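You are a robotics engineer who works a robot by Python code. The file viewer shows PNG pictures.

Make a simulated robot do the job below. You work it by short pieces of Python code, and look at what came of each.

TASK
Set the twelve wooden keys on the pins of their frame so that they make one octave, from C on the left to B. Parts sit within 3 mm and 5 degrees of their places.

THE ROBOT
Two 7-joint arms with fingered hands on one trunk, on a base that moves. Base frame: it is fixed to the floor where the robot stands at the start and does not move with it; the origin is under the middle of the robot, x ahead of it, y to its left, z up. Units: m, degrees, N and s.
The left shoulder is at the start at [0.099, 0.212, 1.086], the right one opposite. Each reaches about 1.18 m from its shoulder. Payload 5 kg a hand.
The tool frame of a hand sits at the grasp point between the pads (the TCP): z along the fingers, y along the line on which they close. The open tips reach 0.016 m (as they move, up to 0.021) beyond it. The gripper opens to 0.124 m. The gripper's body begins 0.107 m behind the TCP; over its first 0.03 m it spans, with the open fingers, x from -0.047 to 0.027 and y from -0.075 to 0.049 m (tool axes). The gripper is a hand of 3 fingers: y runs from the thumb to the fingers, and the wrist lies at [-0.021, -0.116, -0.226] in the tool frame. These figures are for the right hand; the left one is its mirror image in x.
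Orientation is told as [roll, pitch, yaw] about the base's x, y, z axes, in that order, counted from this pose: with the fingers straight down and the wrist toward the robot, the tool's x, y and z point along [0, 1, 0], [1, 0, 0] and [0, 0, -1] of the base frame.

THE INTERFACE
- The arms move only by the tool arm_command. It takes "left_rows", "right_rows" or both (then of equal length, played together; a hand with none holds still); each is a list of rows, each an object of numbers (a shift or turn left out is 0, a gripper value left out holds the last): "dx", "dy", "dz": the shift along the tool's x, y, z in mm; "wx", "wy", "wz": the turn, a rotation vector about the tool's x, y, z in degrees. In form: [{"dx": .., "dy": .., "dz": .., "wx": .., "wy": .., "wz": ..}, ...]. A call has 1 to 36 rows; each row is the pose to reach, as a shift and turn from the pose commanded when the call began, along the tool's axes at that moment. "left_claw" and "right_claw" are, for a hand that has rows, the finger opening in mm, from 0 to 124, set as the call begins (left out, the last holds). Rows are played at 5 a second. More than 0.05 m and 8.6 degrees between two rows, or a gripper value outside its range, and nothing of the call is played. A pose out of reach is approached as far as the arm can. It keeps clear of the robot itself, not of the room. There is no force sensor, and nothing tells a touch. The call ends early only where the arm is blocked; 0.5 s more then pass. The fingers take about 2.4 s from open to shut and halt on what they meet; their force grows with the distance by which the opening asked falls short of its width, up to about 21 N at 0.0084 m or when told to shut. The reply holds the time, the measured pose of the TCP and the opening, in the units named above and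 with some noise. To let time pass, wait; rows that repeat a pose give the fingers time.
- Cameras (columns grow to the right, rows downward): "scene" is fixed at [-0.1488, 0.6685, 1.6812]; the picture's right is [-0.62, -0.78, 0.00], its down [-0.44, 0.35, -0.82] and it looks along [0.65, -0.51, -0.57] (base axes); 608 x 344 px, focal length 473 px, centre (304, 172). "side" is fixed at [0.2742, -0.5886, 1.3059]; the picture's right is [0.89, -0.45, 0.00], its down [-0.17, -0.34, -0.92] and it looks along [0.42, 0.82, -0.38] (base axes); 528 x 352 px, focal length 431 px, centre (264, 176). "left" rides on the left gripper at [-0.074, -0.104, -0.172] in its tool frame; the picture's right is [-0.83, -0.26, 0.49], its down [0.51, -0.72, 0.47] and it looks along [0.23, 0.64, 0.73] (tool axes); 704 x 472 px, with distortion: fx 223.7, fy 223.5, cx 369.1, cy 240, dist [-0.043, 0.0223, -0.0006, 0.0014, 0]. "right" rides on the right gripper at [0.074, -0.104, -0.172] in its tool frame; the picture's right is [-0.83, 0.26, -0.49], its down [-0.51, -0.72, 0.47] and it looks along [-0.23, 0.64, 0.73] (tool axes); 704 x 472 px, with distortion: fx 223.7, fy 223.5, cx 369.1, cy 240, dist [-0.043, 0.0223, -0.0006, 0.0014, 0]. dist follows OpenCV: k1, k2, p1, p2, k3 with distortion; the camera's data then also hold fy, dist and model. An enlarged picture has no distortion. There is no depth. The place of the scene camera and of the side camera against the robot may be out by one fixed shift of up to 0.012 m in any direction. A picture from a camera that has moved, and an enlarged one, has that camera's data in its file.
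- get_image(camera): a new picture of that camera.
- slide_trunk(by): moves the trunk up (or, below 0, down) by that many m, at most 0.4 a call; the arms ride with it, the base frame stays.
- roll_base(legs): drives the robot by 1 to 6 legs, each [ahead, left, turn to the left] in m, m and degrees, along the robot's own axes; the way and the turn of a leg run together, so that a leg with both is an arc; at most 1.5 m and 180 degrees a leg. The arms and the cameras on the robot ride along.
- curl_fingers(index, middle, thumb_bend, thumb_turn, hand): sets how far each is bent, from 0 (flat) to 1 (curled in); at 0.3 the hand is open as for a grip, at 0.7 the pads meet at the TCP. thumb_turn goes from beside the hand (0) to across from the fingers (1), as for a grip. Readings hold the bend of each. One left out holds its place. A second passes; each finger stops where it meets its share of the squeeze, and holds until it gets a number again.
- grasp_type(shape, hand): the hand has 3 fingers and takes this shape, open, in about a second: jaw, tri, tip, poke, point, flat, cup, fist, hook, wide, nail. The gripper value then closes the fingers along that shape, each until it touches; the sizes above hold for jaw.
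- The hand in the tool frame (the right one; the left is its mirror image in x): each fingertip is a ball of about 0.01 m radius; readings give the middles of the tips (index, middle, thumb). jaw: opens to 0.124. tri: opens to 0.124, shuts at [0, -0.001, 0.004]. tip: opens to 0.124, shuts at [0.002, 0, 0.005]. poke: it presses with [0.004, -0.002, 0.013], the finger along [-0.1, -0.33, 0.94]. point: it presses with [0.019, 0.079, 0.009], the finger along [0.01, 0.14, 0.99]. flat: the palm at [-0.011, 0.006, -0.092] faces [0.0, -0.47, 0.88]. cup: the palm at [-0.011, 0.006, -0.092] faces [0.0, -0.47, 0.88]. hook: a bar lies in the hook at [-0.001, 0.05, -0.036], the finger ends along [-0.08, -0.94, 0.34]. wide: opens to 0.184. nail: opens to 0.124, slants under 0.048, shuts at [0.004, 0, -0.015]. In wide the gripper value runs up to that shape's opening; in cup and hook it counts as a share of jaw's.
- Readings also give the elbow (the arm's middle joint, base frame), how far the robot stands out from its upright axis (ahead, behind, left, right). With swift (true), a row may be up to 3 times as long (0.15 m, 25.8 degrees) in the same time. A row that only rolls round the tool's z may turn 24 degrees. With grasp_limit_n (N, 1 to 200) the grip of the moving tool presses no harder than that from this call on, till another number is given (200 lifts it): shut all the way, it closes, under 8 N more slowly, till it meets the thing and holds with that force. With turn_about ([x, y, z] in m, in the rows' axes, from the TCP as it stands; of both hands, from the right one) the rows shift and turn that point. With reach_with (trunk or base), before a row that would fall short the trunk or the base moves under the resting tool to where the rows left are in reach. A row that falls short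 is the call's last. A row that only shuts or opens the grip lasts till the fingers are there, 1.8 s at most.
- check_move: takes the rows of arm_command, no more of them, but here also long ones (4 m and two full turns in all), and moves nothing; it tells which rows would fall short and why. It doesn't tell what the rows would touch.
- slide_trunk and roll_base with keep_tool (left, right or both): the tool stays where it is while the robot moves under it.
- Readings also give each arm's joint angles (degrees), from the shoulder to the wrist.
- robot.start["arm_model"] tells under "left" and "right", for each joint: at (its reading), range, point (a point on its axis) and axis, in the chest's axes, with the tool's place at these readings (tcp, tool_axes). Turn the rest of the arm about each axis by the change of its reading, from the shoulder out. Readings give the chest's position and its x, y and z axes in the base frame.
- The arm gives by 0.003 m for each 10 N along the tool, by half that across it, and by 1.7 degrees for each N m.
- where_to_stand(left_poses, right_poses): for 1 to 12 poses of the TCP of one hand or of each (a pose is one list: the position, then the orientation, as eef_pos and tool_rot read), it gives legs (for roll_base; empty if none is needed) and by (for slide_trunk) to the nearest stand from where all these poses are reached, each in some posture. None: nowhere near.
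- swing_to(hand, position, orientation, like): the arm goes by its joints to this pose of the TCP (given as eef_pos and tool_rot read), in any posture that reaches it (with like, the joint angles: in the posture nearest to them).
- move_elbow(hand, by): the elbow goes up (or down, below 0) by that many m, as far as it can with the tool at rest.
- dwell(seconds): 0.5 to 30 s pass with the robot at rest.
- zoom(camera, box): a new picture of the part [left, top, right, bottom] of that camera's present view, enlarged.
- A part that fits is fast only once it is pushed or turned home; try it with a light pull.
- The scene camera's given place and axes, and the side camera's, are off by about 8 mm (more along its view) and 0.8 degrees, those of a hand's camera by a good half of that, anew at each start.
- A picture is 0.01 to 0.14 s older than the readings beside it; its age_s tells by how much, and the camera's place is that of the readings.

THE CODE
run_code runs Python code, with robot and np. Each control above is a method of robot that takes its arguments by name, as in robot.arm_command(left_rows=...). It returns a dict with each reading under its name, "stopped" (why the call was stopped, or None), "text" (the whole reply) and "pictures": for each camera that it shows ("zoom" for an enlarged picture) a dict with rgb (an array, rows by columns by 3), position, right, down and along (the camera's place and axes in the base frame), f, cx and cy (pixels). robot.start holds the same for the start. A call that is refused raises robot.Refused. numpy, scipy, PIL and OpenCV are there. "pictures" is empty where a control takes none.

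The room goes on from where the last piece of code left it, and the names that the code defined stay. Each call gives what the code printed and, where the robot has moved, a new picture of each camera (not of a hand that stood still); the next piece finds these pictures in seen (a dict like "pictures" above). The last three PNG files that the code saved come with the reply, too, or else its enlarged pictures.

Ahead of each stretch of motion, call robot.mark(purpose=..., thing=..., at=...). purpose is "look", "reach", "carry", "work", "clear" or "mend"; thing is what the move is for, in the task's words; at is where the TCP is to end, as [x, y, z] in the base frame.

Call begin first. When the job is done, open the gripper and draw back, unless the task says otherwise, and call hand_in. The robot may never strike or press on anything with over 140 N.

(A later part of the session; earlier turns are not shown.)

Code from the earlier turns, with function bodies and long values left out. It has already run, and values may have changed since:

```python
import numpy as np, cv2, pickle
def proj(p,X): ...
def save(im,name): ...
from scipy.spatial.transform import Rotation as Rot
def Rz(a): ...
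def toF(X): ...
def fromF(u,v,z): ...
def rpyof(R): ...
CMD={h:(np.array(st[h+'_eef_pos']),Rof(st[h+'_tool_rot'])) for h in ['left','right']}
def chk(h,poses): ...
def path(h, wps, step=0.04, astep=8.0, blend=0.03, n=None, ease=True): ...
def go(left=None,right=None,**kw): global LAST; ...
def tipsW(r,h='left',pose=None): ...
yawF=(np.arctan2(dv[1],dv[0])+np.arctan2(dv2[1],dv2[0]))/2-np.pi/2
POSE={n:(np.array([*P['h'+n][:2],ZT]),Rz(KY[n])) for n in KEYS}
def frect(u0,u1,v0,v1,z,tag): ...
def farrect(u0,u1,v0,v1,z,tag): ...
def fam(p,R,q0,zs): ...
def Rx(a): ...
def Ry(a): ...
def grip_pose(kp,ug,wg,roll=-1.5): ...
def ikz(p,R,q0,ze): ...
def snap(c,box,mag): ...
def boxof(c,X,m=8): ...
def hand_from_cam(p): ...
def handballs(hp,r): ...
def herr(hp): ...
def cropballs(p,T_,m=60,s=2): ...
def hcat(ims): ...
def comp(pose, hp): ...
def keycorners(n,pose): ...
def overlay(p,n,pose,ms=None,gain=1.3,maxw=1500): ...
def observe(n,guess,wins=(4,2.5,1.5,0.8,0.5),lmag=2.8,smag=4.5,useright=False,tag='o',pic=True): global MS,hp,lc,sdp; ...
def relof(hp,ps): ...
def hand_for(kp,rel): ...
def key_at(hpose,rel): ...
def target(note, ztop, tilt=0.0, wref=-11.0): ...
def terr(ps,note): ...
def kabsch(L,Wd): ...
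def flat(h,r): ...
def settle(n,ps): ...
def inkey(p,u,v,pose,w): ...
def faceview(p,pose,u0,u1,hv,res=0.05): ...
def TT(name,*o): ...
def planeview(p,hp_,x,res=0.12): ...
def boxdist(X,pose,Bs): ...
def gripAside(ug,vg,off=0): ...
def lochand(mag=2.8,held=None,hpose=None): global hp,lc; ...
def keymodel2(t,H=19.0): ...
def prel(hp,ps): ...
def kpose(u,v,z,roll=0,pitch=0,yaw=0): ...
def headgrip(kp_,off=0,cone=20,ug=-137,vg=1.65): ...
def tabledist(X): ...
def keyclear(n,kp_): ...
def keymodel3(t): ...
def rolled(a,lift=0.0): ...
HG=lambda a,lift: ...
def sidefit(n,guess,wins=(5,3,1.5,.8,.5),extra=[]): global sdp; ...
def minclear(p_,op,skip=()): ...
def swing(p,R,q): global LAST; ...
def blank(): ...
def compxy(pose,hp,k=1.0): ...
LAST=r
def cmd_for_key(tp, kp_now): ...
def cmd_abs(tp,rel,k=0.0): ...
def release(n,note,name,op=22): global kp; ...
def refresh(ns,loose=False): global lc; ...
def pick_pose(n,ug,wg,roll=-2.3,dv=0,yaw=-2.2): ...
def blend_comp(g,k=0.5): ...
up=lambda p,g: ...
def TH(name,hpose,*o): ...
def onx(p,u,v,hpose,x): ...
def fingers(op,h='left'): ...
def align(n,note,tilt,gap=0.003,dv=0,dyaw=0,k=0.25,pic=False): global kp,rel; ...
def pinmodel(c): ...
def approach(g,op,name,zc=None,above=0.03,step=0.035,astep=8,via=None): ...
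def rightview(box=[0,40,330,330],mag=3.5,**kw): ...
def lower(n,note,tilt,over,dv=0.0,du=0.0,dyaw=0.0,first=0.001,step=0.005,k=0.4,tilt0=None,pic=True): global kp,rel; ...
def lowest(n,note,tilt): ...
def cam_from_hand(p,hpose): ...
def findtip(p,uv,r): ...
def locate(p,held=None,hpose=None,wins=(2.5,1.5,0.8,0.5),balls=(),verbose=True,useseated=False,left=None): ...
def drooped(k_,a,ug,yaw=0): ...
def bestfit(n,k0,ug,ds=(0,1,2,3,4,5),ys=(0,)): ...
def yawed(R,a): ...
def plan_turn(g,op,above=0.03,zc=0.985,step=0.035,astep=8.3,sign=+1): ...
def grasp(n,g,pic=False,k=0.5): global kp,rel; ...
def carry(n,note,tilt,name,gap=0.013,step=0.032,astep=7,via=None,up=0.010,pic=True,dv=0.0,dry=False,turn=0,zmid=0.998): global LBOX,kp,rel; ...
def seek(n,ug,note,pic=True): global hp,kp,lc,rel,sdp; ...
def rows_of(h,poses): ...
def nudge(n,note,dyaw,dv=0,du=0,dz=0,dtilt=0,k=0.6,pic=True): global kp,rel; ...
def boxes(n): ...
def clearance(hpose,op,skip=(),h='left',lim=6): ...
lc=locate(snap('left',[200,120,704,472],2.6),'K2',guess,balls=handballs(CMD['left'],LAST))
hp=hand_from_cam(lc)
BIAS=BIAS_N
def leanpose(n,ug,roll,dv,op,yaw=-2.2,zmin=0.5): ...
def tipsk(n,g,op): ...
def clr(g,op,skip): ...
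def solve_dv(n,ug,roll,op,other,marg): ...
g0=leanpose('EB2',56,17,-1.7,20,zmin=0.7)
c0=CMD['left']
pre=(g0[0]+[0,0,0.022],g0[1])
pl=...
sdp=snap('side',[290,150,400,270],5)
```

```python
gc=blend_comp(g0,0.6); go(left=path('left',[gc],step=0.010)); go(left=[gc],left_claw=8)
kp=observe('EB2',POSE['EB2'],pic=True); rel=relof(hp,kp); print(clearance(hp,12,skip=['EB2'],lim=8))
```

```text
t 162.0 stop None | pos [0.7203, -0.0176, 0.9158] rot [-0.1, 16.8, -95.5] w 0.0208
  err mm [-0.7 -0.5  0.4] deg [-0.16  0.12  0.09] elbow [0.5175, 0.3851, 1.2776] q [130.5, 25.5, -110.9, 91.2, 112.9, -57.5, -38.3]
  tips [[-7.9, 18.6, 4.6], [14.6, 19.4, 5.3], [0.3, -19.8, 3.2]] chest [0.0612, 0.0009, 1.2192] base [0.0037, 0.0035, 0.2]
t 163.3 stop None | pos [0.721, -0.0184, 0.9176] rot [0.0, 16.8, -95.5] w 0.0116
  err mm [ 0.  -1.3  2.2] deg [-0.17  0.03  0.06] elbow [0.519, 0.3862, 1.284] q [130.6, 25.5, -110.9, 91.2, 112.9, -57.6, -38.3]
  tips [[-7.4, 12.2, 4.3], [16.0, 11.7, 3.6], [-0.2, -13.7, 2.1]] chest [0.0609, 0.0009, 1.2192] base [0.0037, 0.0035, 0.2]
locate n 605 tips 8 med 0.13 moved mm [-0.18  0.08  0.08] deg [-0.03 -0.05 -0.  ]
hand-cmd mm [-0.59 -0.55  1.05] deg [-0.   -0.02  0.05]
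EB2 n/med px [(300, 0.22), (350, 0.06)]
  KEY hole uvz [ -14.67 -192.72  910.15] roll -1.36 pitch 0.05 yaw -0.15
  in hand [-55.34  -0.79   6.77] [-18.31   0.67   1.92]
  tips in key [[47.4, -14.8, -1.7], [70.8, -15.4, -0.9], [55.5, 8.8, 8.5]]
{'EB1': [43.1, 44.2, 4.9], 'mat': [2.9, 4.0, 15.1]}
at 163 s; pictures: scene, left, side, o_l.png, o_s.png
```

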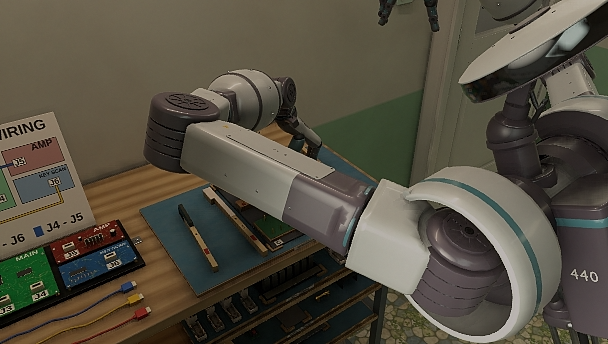

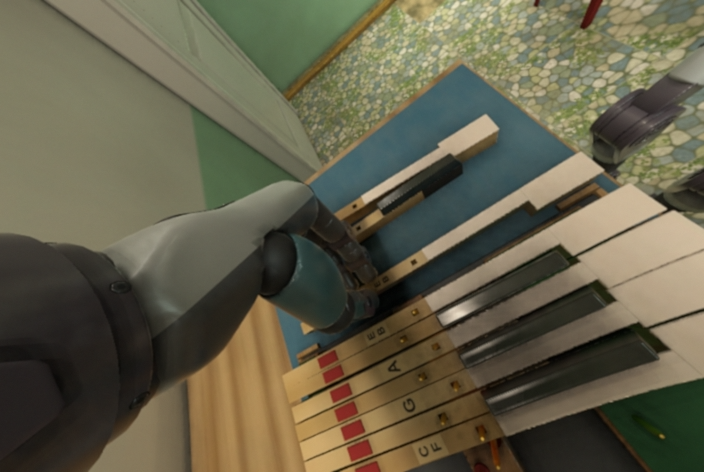

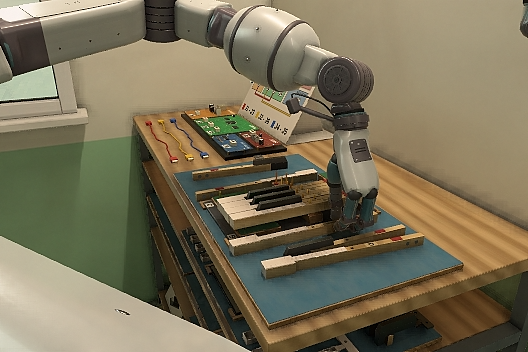

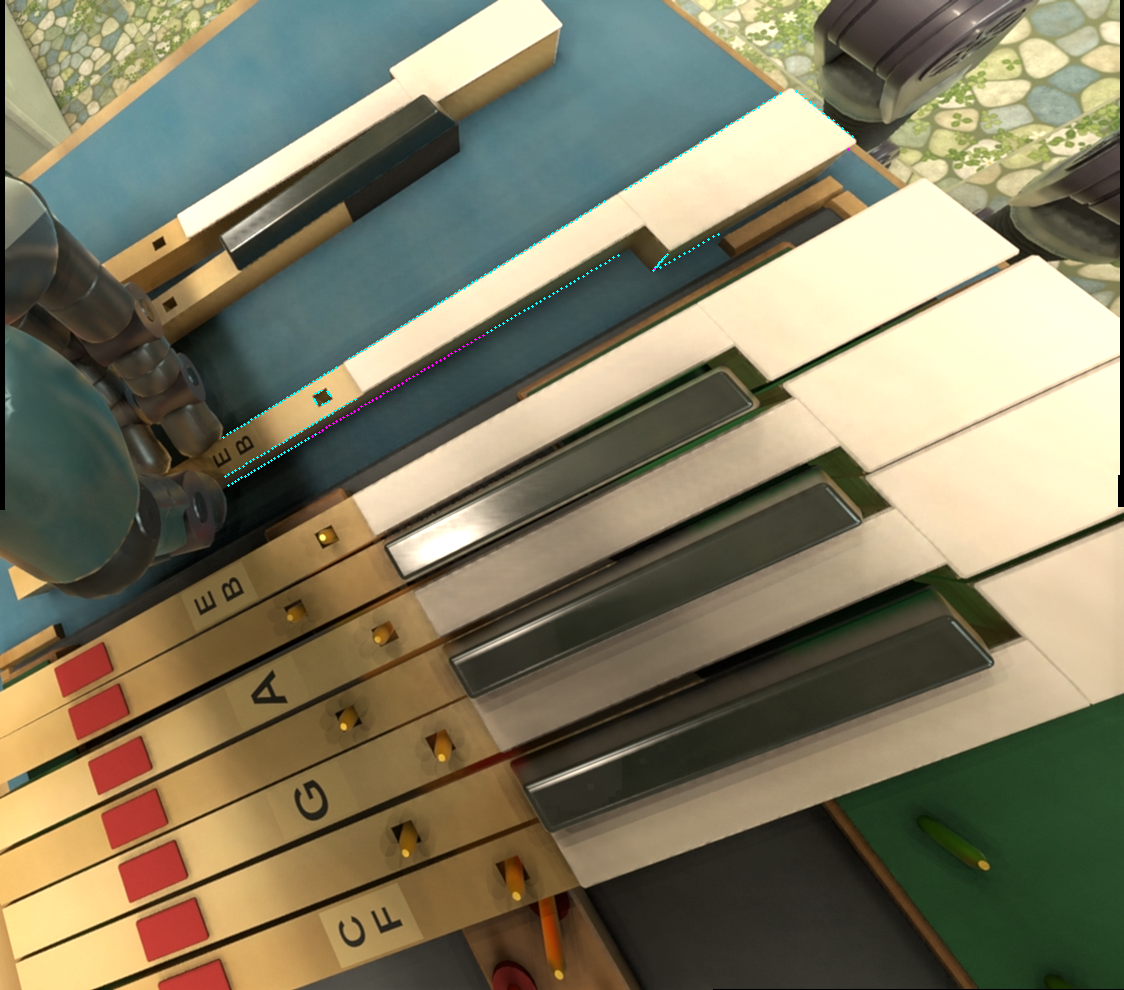

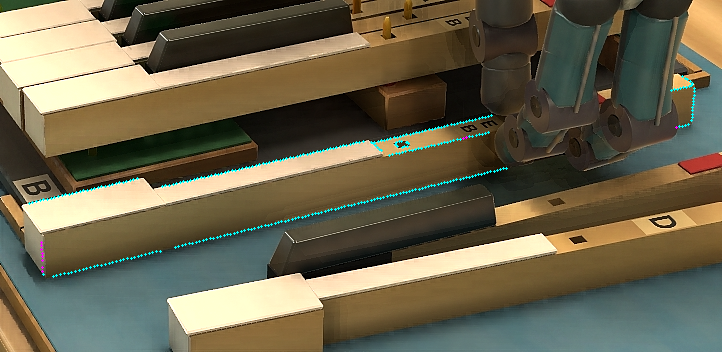

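```python
c0=CMD['left']; e=(c0[0]+Rz(yawF)@[0,-0.0128,0.0003],c0[1])
robot.mark(purpose='work',thing='key E',at=e[0].round(4).tolist())
go(left=path('left',[e],step=0.005))
k_=POSE['EB2']; kp=observe('EB2',(k_[0]+Rz(yawF)@[0,-0.012,0],k_[1]),wins=(6,4,2.5,1.5,.8,.5),pic=True); print(clearance(hp,12,skip=['EB2'],lim=8))
```

```text
t 164.6 stop None | pos [0.72, -0.0317, 0.9183] rot [0.1, 16.8, -95.4] w 0.01
  err mm [-0.2 -1.8  2.6] deg [-0.18 -0.07  0.14] elbow [0.521, 0.3743, 1.2843] q [131.2, 24.0, -111.3, 90.9, 113.4, -57.0, -37.6]
  tips [[-8.0, 12.2, 4.3], [16.0, 11.7, 3.6], [-0.5, -13.2, 2.3]] chest [0.0605, 0.0003, 1.2172] base [0.0037, 0.0034, 0.2]
locate n 574 tips 7 med 0.1 moved mm [0.   0.23 0.1 ] deg [-0.06  0.01 -0.02]
hand-cmd mm [-0.84 -1.97  2.8 ] deg [-0.03 -0.12  0.03]
EB2 n/med px [(335, 0.27), (349, 0.09)]
  KEY hole uvz [ -14.33 -208.37  909.33] roll 39.45 pitch 0.00 yaw -0.52
  in hand [-54.8    1.37   9.  ] [22.51  0.62  1.57]
  tips in key [[46.4, -9.2, 9.4], [70.4, -9.0, 10.4], [54.6, 14.9, 1.7]]
{'K5': [5.9, -1.2, 45.7], 'mat': [4.9, 6.0, 17.1]}
at 165 s; pictures: scene, left, side, o_l.png, o_s.png
```

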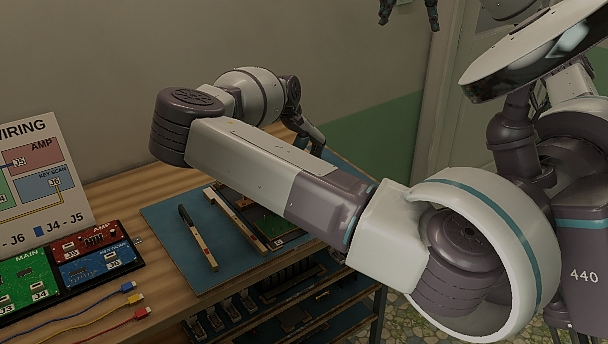

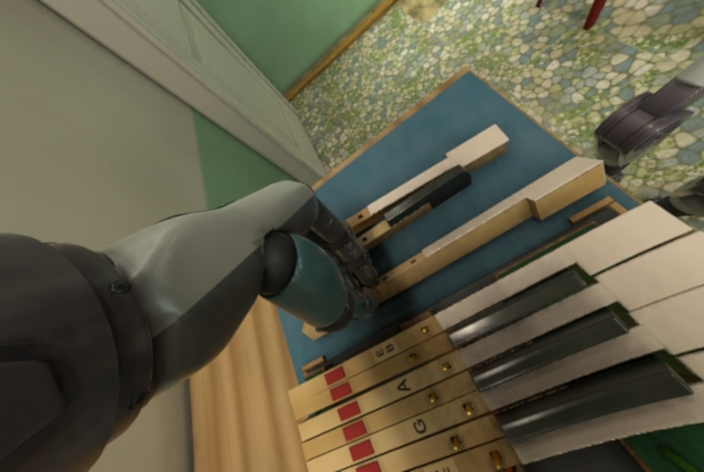

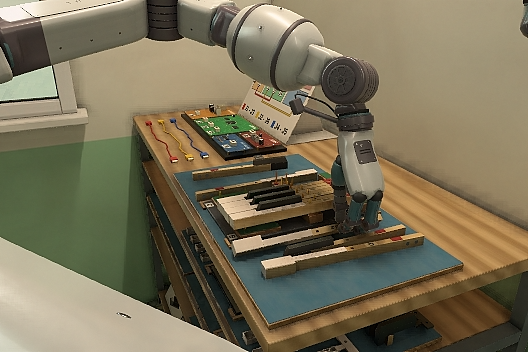

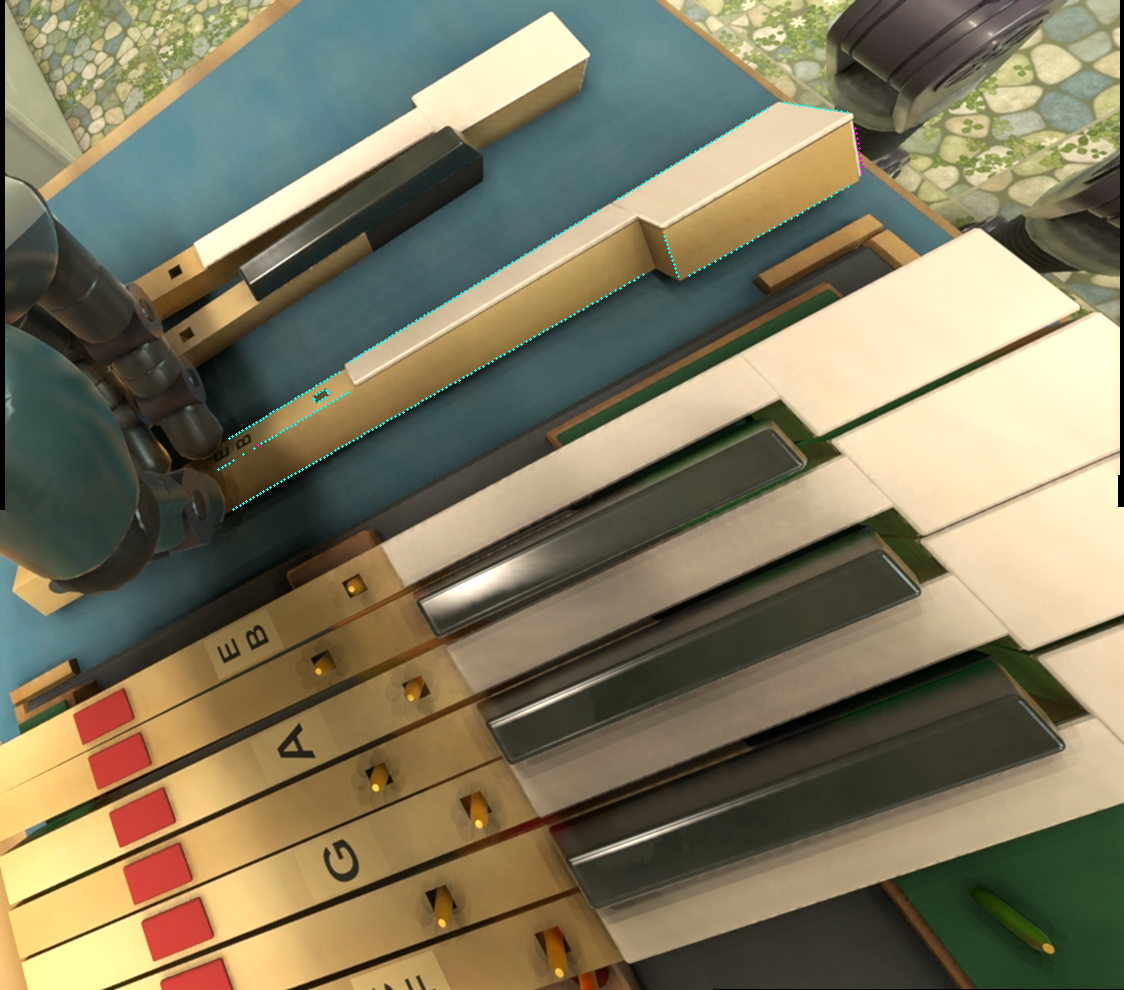

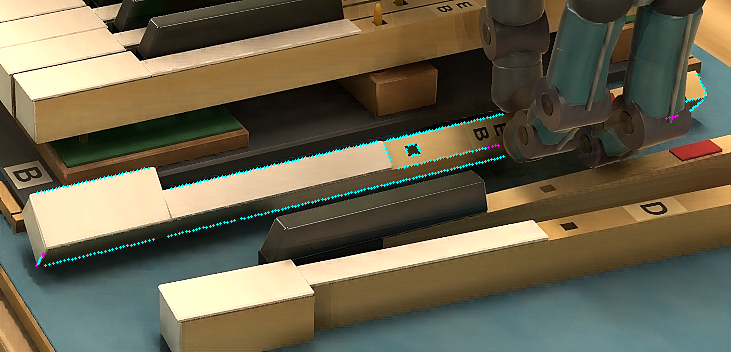

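```python
c1=CMD['left']; e=(c1[0]+Rz(yawF)@[0,0.0125,0.0001],c1[1])
robot.mark(purpose='mend',thing='key E',at=e[0].round(4).tolist())
go(left=path('left',[e],step=0.005))
k_=POSE['EB2']; kp=observe('EB2',(k_[0]+Rz(yawF)@[0,-0.002,0],k_[1]),wins=(6,4,2.5,1.5,.8,.5),pic=True); print(clearance(hp,12,skip=['EB2'],lim=8))
refresh(['K5','D','EB1'])
```

```text
t 165.9 stop None | pos [0.7205, -0.0175, 0.9153] rot [0.0, 16.8, -95.5] w 0.0086
  err mm [-0.5 -0.1 -0.5] deg [-0.17  0.03  0.06] elbow [0.5178, 0.387, 1.2838] q [130.9, 25.4, -111.2, 91.3, 113.3, -57.4, -38.4]
  tips [[-8.6, 11.9, 4.0], [16.0, 11.7, 3.6], [0.0, -14.9, 2.4]] chest [0.0606, 0.0003, 1.2172] base [0.0037, 0.0035, 0.2]
locate n 604 tips 8 med 0.12 moved mm [-0.15  0.1   0.05] deg [-0.03 -0.04 -0.02]
hand-cmd mm [-0.69 -1.08  0.44] deg [-0.03 -0.    0.04]
EB2 n/med px [(338, 0.17), (347, 0.07)]
  KEY hole uvz [ -14.03 -193.42  909.81] roll -0.04 pitch -0.01 yaw -0.02
  in hand [-54.64  -0.91   6.95] [-16.97   0.64   2.08]
  tips in key [[45.5, -14.8, -0.9], [70.1, -15.7, -0.5], [55.1, 10.0, 8.4]]
{'EB1': [44.0, 45.1, 5.6], 'K5': [15.2, 7.8, 58.7], 'mat': [2.7, 3.8, 14.9]}
K5 hole uvz [  18.14 -256.4   909.78] roll -0.06 pitch -0.02 yaw -0.36 [(260, 0.06), (151, 0.16)]
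D hole uvz [  10.29 -282.58  909.77] roll -0.19 pitch -0.01 yaw -4.98 [(573, 0.06), (206, 0.09)]
EB1 hole uvz [   0.87 -151.43  937.66] roll -0.25 pitch -0.08 yaw -0.21 [(307, 0.09), (215, 0.25)]
at 166 s; pictures: scene, left, side, o_l.png, o_s.png
```

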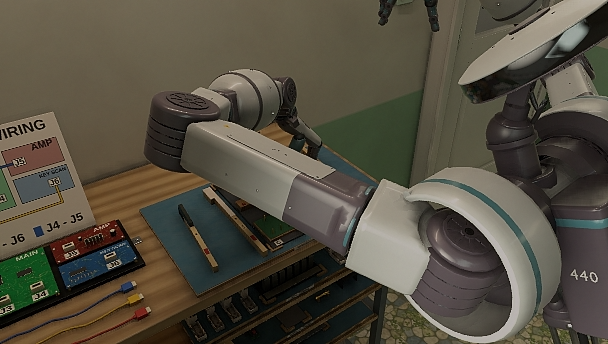

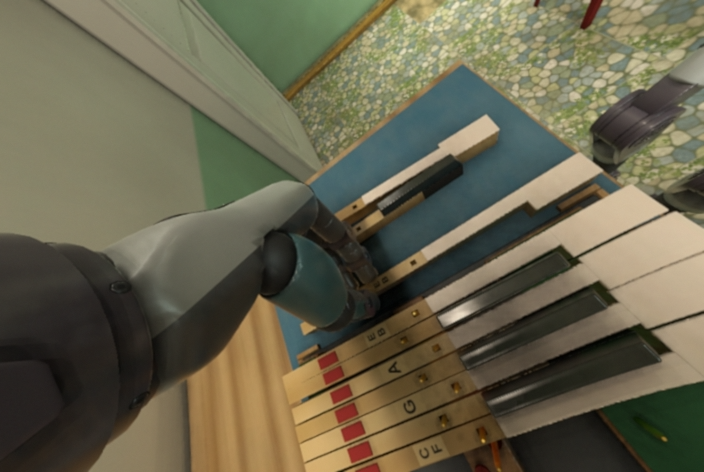

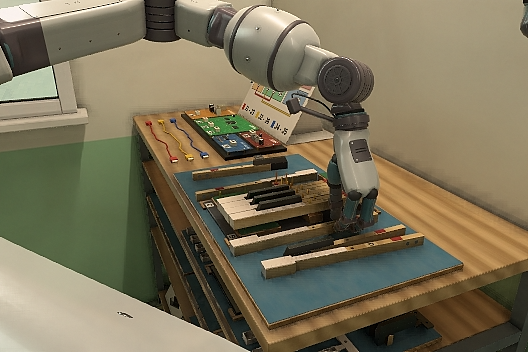

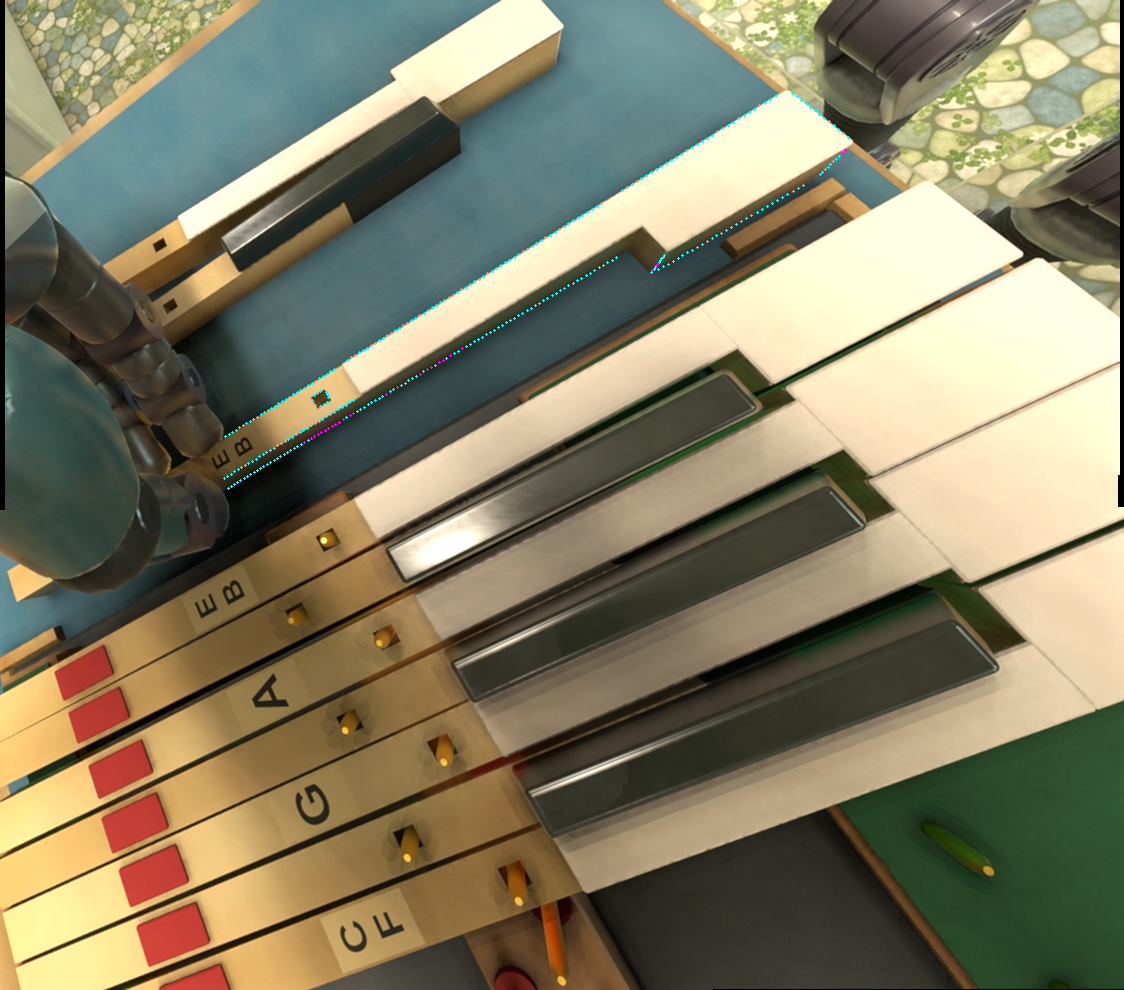

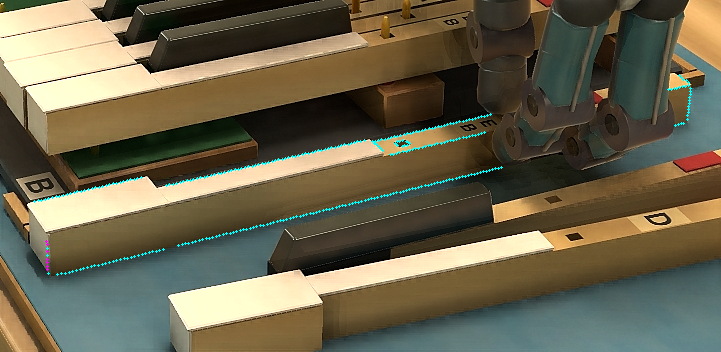

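```python
POSE['EB2']=settle('EB2',kp)
s_=snap('side',[370,190,470,280],5); 
from scipy.ndimage import map_coordinates
for v in (-215,-235,-330,-360):
    us=np.arange(150,200,0.5); X=np.array([fromF(u,v,890.9) for u in us]); px=proj(s_,X)
    c=np.stack([map_coordinates(s_['rgb'][...,j].astype(float),[px[:,1],px[:,0]],order=1) for j in range(3)],1)
    d=c[:,2]-c[:,0]; i=np.where(d>0)[0]; print(v,us[i[-1]] if len(i) else None)
save(s_['rgb'],'s.png')
for du in (0,25,50,75,90,105,120):
    g=(hp[0]+Rz(yawF)@[du/1000,-0.002*du/120,-0.0008],hp[1]); print(du,clearance(g,11,skip=['EB2'],lim=9))
k_=POSE['EB2']; POSE['EB2']=(k_[0]+Rz(yawF)@[0.122,-0.002,0],k_[1]); G_=pick_pose('EB2',55,-5.5); print(toF(G_[0]),clearance(G_,20,skip=['EB2'],lim=12)); POSE['EB2']=k_
print(chk('left',[G_])['text'].split('\n')[0])
```

```text
-215 172.0
-235 172.0
-330 172.0
-360 172.0
0 {'EB1': [43.8, 44.9, 5.9], 'K5': [15.2, 7.5, 58.2], 'mat': [2.0, 3.1, 13.9]}
25 {'EB1': [44.2, 45.2, 6.2], 'K5': [15.0, 7.1, 58.0], 'mat': [2.0, 3.1, 13.9]}
50 {'EB1': [44.5, 45.5, 6.6], 'K5': [14.8, 7.2, 57.7], 'mat': [2.0, 3.1, 13.9]}
75 {'EB1': [44.8, 45.9, 6.9], 'K5': [14.6, 7.0, 57.5], 'frame': [30.0, 30.9, 7.7], 'mat': [2.0, 3.1, 13.9]}
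90 {'EB1': [45.0, 46.1, 7.1], 'K5': [14.5, 7.1, 57.3], 'frame': [29.9, 31.2, 7.8], 'mat': [2.0, 3.1, 13.9]}
105 {'EB1': [45.2, 49.0, 7.3], 'frame': [30.2, 32.7, 7.9], 'mat': [2.0, 3.1, 13.9]}
120 {'mat': [2.0, 3.1, 13.9]}
[ 162.9147 -196.7551  908.8309] {'EB1': [49.9, 59.3, 6.6], 'frame': [33.3, 42.3, 3.8], 'mat': [0.8, 0.4, 0.2]}
every row is in reach
at 166 s; pictures: scene, side, s.png
```

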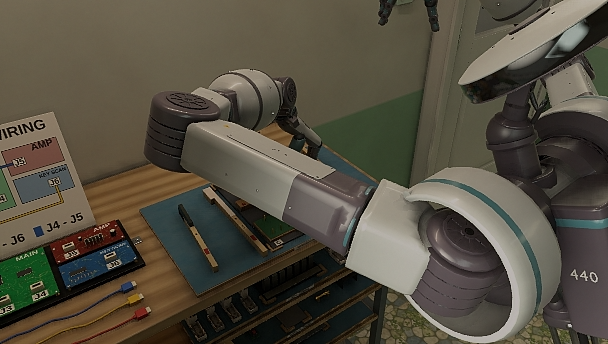

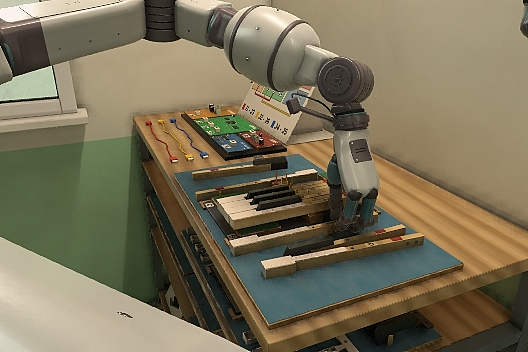

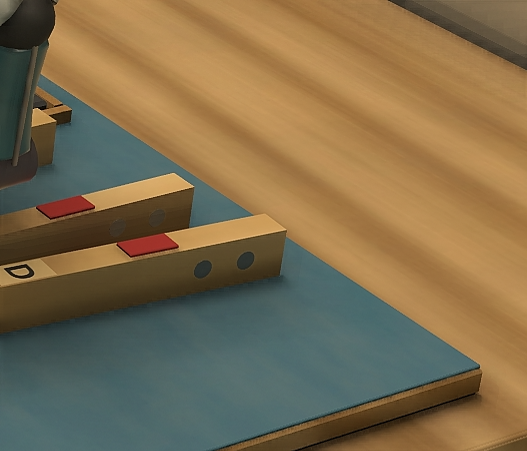

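```python
c1=CMD['left']; Rf=Rz(yawF)
e0=(c1[0]+Rf@[0.001,0,-0.0007],c1[1]); e=(c1[0]+Rf@[0.108,-0.0015,-0.0007],c1[1])
robot.mark(purpose='work',thing='key E',at=e[0].round(4).tolist())
go(left=[e0]+path('left',[e0,e],step=0.017,blend=0.001))
k_=POSE['EB2']; kp=observe('EB2',(k_[0]+Rf@[0.106,-0.0015,0],k_[1]),wins=(8,6,4,2.5,1.5,.8,.5),pic=True); print(clearance(hp,12,skip=['EB2'],lim=8))
```

```text
t 168.4 stop None | pos [0.8295, -0.0246, 0.915] rot [-0.1, 16.7, -95.5] w 0.0087
  err mm [ 0.8  0.6 -0.1] deg [-0.26  0.13  0.09] elbow [0.5435, 0.3214, 1.2508] q [125.6, 17.2, -107.4, 68.1, 117.7, -64.8, -51.9]
  tips [[-7.6, 12.8, 5.2], [14.8, 13.0, 5.8], [0.9, -16.4, 1.8]] chest [0.0591, -0.0004, 1.2196] base [0.0037, 0.0035, 0.2]
locate n 923 tips 5 med 0.14 moved mm [0.21 0.26 0.12] deg [-0.15  0.21  0.11]
hand-cmd mm [ 0.15 -0.15 -0.27] deg [-0.03  0.16  0.04]
EB2 n/med px [(349, 0.05), (329, 0.07)]
  KEY hole uvz [  89.16 -196.59  911.5 ] roll 16.91 pitch -0.29 yaw 0.67
  in hand [-60.12   0.97   3.31] [-0.    0.42  2.86]
  tips in key [[51.9, -14.4, -1.5], [74.2, -15.8, -1.9], [61.8, 14.3, 2.0]]
{'EB1': [44.7, 49.7, 5.8], 'frame': [29.3, 32.9, 6.8], 'mat': [1.3, 2.3, 13.4]}
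at 168 s; pictures: scene, left, side, o_l.png, o_s.png
```

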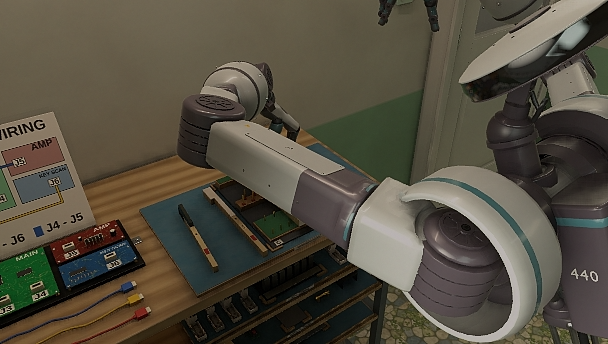

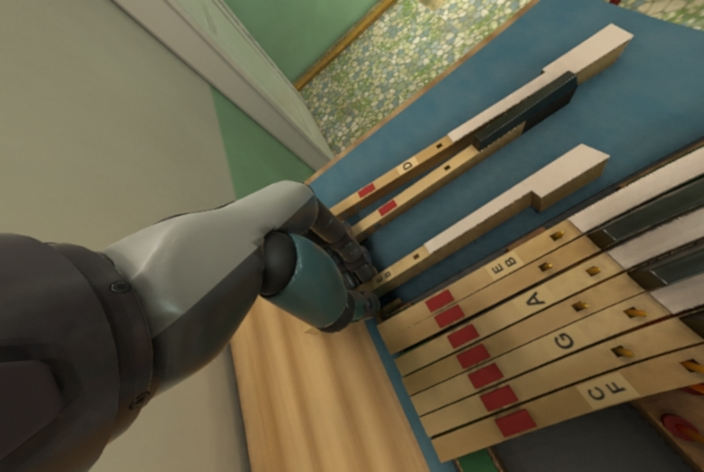

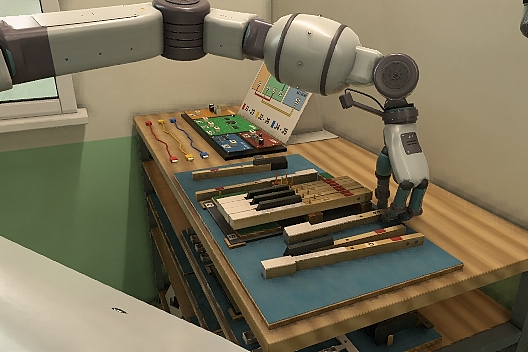

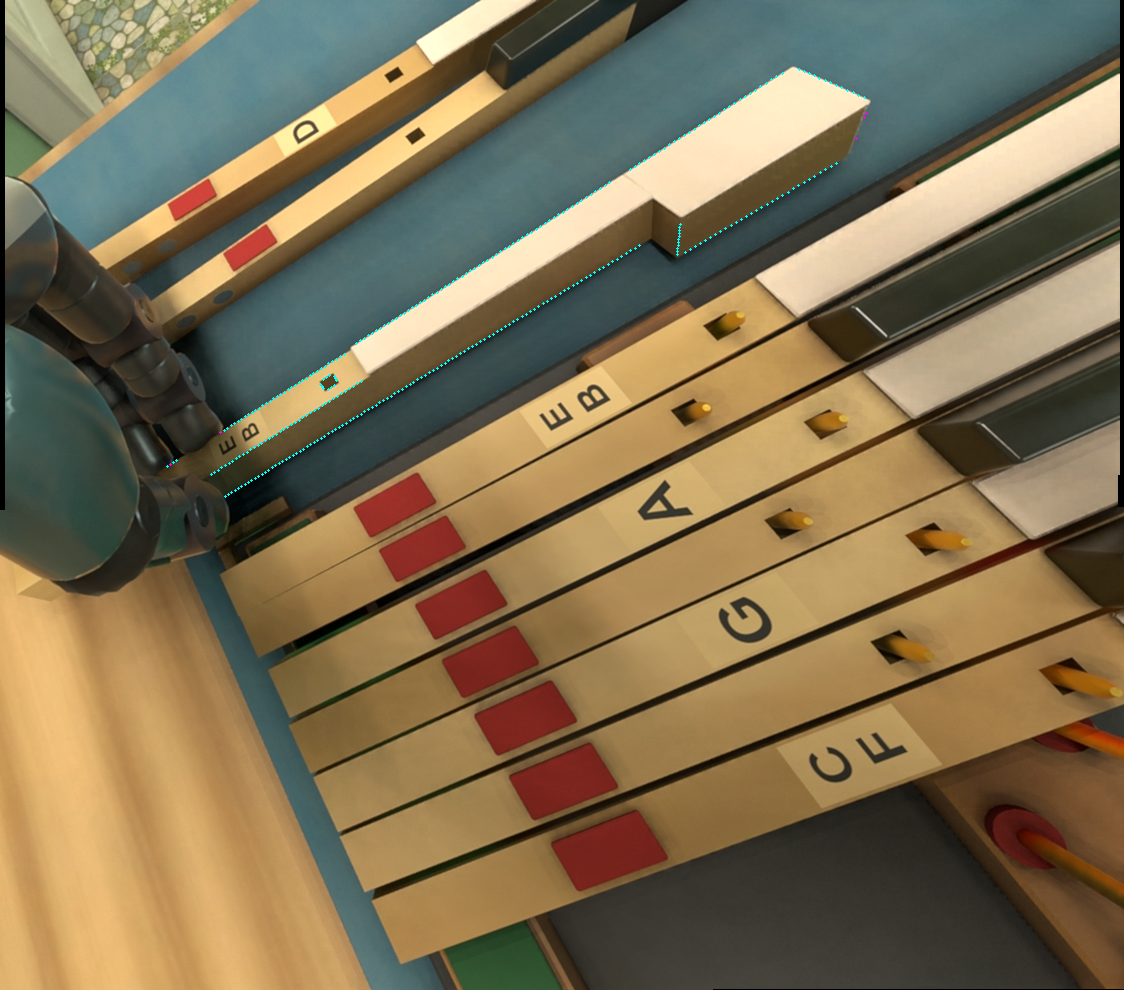

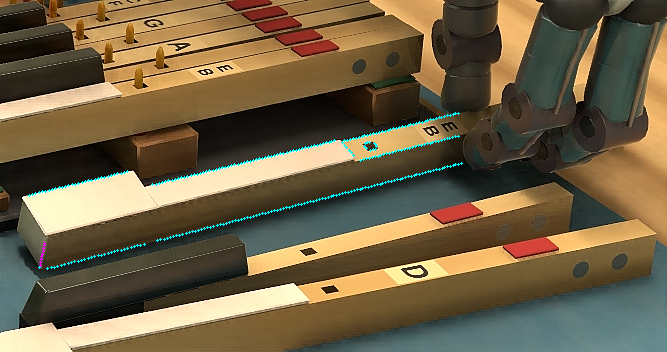

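```python
print(clearance(hp,21,skip=['EB2'],lim=8))
robot.mark(purpose='reach',thing='key E',at=(fromF(163,-191,908.8)).round(4).tolist())
go(left=[CMD['left']],left_claw=20)
kp=observe('EB2',kpose(89.2,-190.8,909.9,yaw=0.67),wins=(4,2.5,1.5,.8,.5),pic=True); POSE['EB2']=settle('EB2',kp)
for ug in (70,73,76):
    G_=pick_pose('EB2',ug,-5.5); print(ug,toF(G_[0]).round(1),clearance(G_,20,skip=['EB2'],lim=12))
```

```text
{'EB1': [49.1, 53.9, 3.0], 'frame': [33.3, 36.7, 6.6], 'mat': [-0.0, 0.8, 15.0]}
t 169.7 stop None | pos [0.8296, -0.0247, 0.9147] rot [0.0, 16.8, -95.5] w 0.0191
  err mm [ 0.9  0.5 -0.4] deg [-0.17  0.03  0.06] elbow [0.5435, 0.3214, 1.2508] q [125.7, 17.2, -107.4, 68.2, 117.6, -64.7, -51.8]
  tips [[-8.4, 19.1, 5.1], [15.1, 18.7, 5.2], [1.4, -21.0, 4.0]] chest [0.0592, -0.0004, 1.2196] base [0.0037, 0.0035, 0.2]
locate n 906 tips 5 med 0.14 moved mm [-0.02  0.24 -0.19] deg [-0.14  0.09  0.12]
hand-cmd mm [ 0.29 -0.12 -0.56] deg [-0.02  0.04  0.05]
EB2 n/med px [(372, 0.16), (353, 0.07)]
  KEY hole uvz [  89.31 -191.69  909.86] roll 0.29 pitch -0.01 yaw 0.37
  in hand [-60.3   -3.33   5.9 ] [-16.64   0.71   2.45]
  tips in key [[50.9, -24.0, -5.7], [74.4, -24.6, -5.7], [62.4, 13.6, 6.9]]
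70 [ 159.3 -192.6  908.8] {'EB1': [45.4, 53.9, 2.4], 'K4': [58.3, 65.6, 7.3], 'frame': [29.1, 36.8, 0.0], 'mat': [0.8, 0.4, 0.2]}
73 [ 162.3 -192.5  908.8] {'EB1': [45.9, 55.5, 5.4], 'K4': [58.6, 66.8, 9.5], 'frame': [29.2, 38.4, 2.6], 'mat': [0.8, 0.4, 0.2]}
76 [ 165.3 -192.5  908.8] {'EB1': [46.5, 57.1, 8.4], 'frame': [29.5, 40.1, 5.3], 'mat': [0.8, 0.4, 0.2]}
at 170 s; pictures: scene, left, side, o_l.png, o_s.png
```

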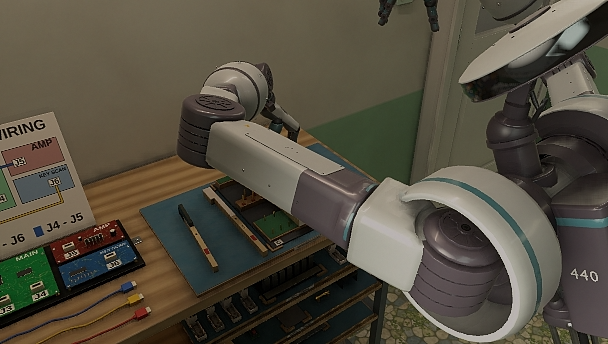

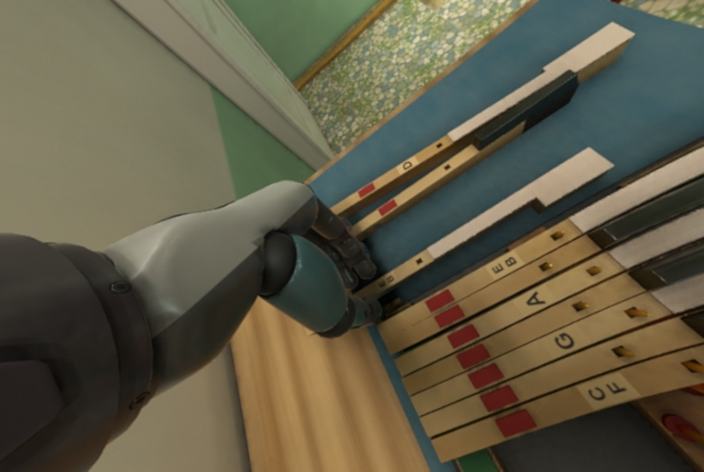

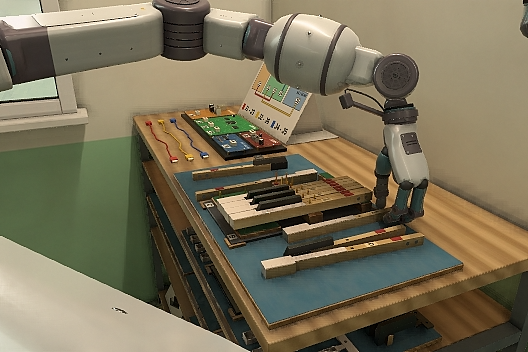

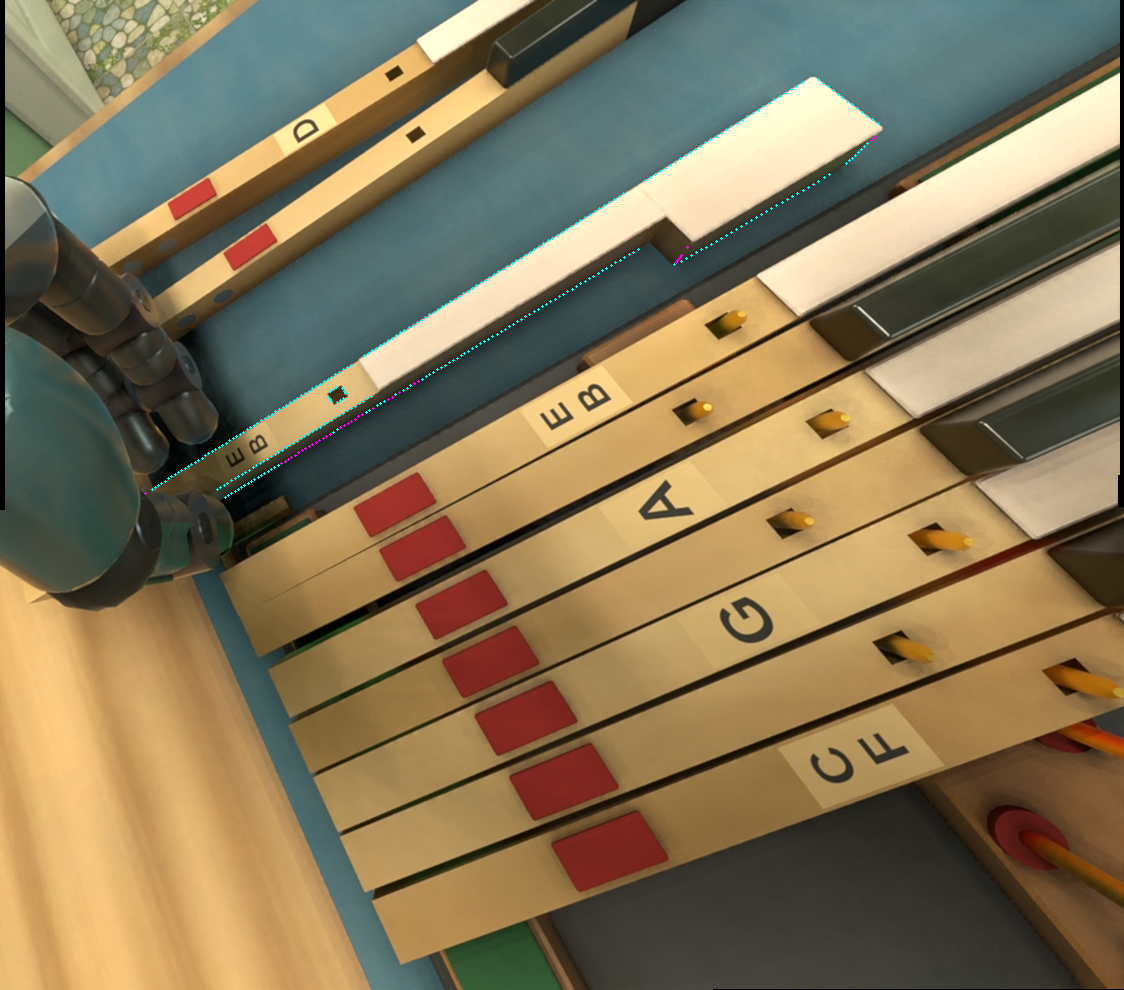

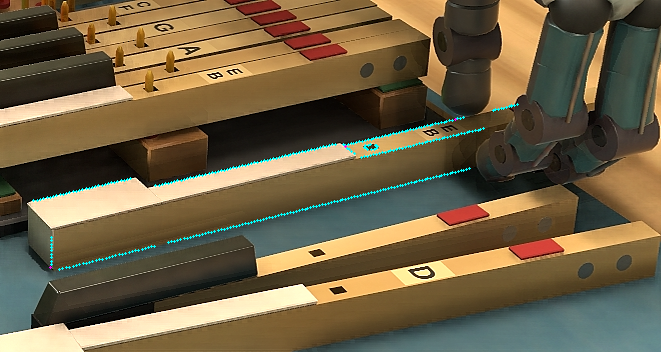

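```python
G_=pick_pose('EB2',75,-5.5); gc=blend_comp(G_,0.3); c1=CMD['left']
def between(a,b,sp,sr): return a[0]+(b[0]-a[0])*np.array(sp),a[1]@Rot.from_rotvec(sr*Rot.from_matrix(a[1].T@b[1]).as_rotvec()).as_matrix()
pl=[]
for su,sv,sr,dz in ((0.3,0.35,0.02,1.0),(0.75,0.7,0.15,1.6),(1,0.9,0.42,1.6),(1,1,0.72,1.2),(1,1,0.93,0.5),(1,1,1,0)):
    d=Rf.T@(gc[0]-c1[0]); p_=c1[0]+Rf@(d*[su,sv,sr]+[0,0,dz/1000]); pl.append((p_,between(c1,gc,0,sr)[1]))
    print(clearance((p_+BIAS[0],pl[-1][1]),20,lim=6))
ok=all(min(min(v) for k,v in clearance((p_[0]+BIAS[0],p_[1]),20,lim=99).items() if k!='mat')>0.8 for p_ in pl); print(ok)
if ok:
    go(left=pl); go(left=[gc],left_claw=0)
    kp=observe('EB2',POSE['EB2'],pic=False); rel=relof(hp,kp)
    pl=carry('EB2','E',1.8,'key E',gap=0.012,up=0.018,dv=2.0,dry=True); blank()
```

```text
{'EB1': [46.0, 52.6, 2.9], 'EB2': [5.1, 6.5, 1.7], 'mat': [1.3, 2.3, 15.8]}
{'EB1': [44.8, 54.1, 5.5], 'EB2': [3.4, 4.8, 2.8], 'mat': [1.9, 2.6, 14.5]}
{'EB2': [3.0, 4.3, 2.5], 'mat': [2.0, 2.3, 10.4]}
{'EB2': [3.2, 4.3, 2.5], 'mat': [1.8, 1.8, 5.6]}
{'EB2': [3.6, 4.7, 2.2], 'frame': [29.3, 39.5, 5.1], 'mat': [1.4, 1.1, 1.9]}
{'EB2': [3.7, 4.8, 2.1], 'frame': [29.3, 39.5, 4.4], 'mat': [1.0, 0.6, 0.4]}
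True
t 171.4 stop None | pos [0.8436, -0.02, 0.9096] rot [0.1, -2.5, -95.1] w 0.0196
  err mm [-0.5 -0.1  0.6] deg [-0.13 -0.11  0.03] elbow [0.531, 0.3703, 1.1925] q [118.1, 23.8, -98.2, 66.4, 127.9, -60.2, -64.8]
  tips [[-8.4, 19.1, 5.1], [14.8, 20.3, 5.3], [1.4, -21.0, 4.0]] chest [0.0591, -0.0003, 1.2192] base [0.0037, 0.0035, 0.2]
t 172.5 stop None | pos [0.8436, -0.0201, 0.9092] rot [0.1, -2.4, -95.0] w 0.0076
  err mm [-0.5 -0.2  0.2] deg [-0.03 -0.11  0.13] elbow [0.531, 0.3703, 1.1925] q [118.1, 23.7, -98.2, 66.4, 127.8, -60.3, -64.8]
  tips [[-9.2, 12.7, 5.5], [14.6, 12.9, 5.3], [-0.4, -13.7, 3.1]] chest [0.0594, -0.0003, 1.2191] base [0.0037, 0.0035, 0.2]
locate n 798 tips 0 med 0.18 moved mm [-1.32  0.79 -0.07] deg [-0.06 -0.15  0.11]
hand-cmd mm [-0.4   0.53  0.32] deg [ 0.06 -0.2   0.04]
EB2 n/med px [(300, 0.19), (371, 0.08)]
  KEY hole uvz [  89.28 -191.8   909.9 ] roll 0.78 pitch -0.01 yaw 0.42
  in hand [-74.38   1.97  -0.75] [3.09 0.08 2.18]
  tips in key [[64.7, -13.5, -5.4], [88.5, -14.6, -5.1], [74.5, 12.6, -4.4]]
10 [('mat', 10.4), ('EB1', 18.9), ('EB1', 23.6), ('K4', 26.4), ('K4', 22.3), ('K3', 21.3), ('K3', 22.2), ('K1', 23.1), ('pins', 21.5), ('pins', 12.1)]
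drooped [('mat', -1.0), ('frame', 14.9), ('EB1', 18.5), ('K4', 17.5), ('K4', 10.2), ('K3', 10.0), ('K1', 11.8), ('K1', 13.7), ('CF1', 12.1), ('CF1', 4.0)]
every row is in reach
at 172 s; pictures: scene, left, side, x.png
```

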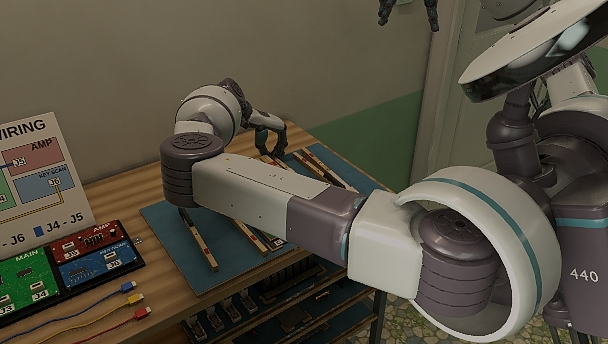

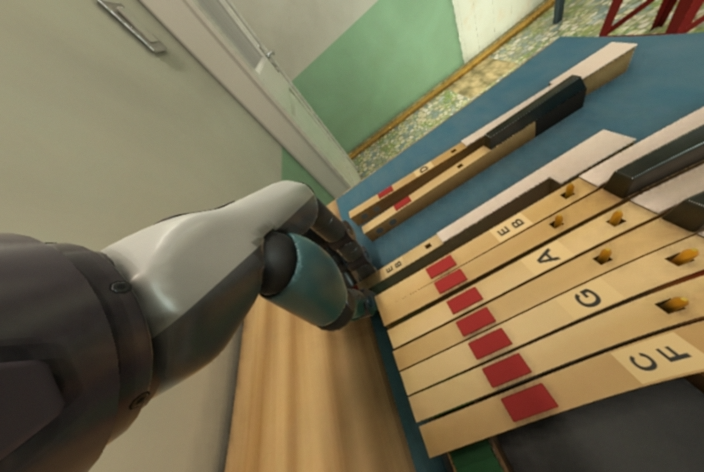

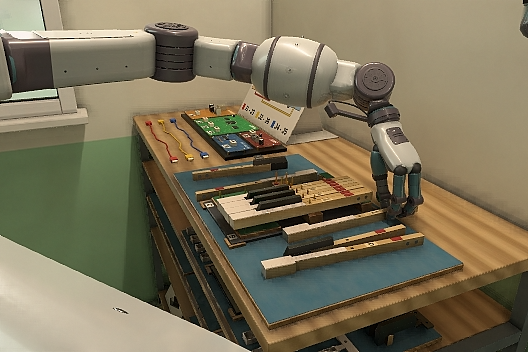

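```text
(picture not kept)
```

```python
print([minclear(p_,10,skip=['EB2']) for p_ in pl])
carry('EB2','E',1.6,'key E',gap=0.011,up=0.019,dv=1.5,step=0.03)
```

```text
[('EB1', 7.4), ('EB1', 15.4), ('EB1', 27.9), ('EB1', 37.3), ('A', 38.5), ('G', 39.3), ('K1', 39.2), ('K1', 40.8), ('CF1', 33.1), ('CF1', 23.7)]
11 [('mat', 9.2), ('EB1', 18.9), ('EB1', 20.6), ('K4', 29.3), ('K4', 22.7), ('K3', 21.9), ('K3', 21.8), ('K1', 22.9), ('K1', 24.2), ('pins', 19.4), ('pins', 11.1)]
drooped [('mat', -2.1), ('frame', 13.8), ('EB1', 18.7), ('EB1', 20.4), ('K4', 10.5), ('K3', 10.1), ('K3', 10.7), ('K1', 13.4), ('K1', 15.3), ('CF1', 10.5), ('CF1', 3.3)]
every row is in reach
t 175.5 stop None | pos [0.7623, 0.12, 0.9773] rot [1.5, -3.1, -95.5] w 0.0075
  err mm [ 0.3 -0.9 -1. ] deg [0.07 0.25 0.01] elbow [0.4444, 0.5173, 1.2362] q [123.8, 44.4, -98.3, 87.9, 127.8, -61.6, -63.2]
  tips [[-7.7, 14.1, 4.7], [16.3, 12.9, 5.0], [-0.3, -13.7, 3.4]] chest [0.0609, 0.0006, 1.221] base [0.0036, 0.0035, 0.2]
0 0 304 hole uvz [ -3.17 -58.2  974.49] roll 0.72 pitch -1.50 yaw 0.36
1 0 309 hole uvz [ -3.01 -58.22 974.46] roll 0.76 pitch -1.63 yaw 0.44
2 0 674 hole uvz [ -1.38 -58.76 973.77] roll 1.22 pitch -3.19 yaw 1.51
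3 0 672 hole uvz [ -1.38 -58.76 973.77] roll 1.22 pitch -3.19 yaw 1.50
4 0 375 hole uvz [ -0.96 -57.   972.92] roll 1.81 pitch -4.43 yaw -1.00
locate n 1528 tips 14 med 0.22 moved mm [-0.29 -0.14  0.16] deg [ 0.05 -0.08 -0.  ]
hand-cmd mm [-0.98  0.13 -0.51] deg [ 0.15  0.17 -0.01]
EB2 n/med px [(358, 0.12), (409, 0.12)]
  KEY hole uvz [ -1.38 -58.78 973.78] roll 1.24 pitch -3.19 yaw 1.50
  in hand [-74.35   4.71   2.19] [ 4.35 -1.8   3.52]
  tips in key [[65.8, -13.8, -3.5], [89.8, -14.1, -4.6], [75.0, 13.5, -4.6]]
  hole bottom-pin [-0.34 -1.16  8.04] hole top-pin [-1.39 -1.6  27.01] front slot-pin [-0.23 -4.65 21.8 ] over seat 36.38
at 175 s; pictures: scene, left, side, o_l.png, o_s.png
```

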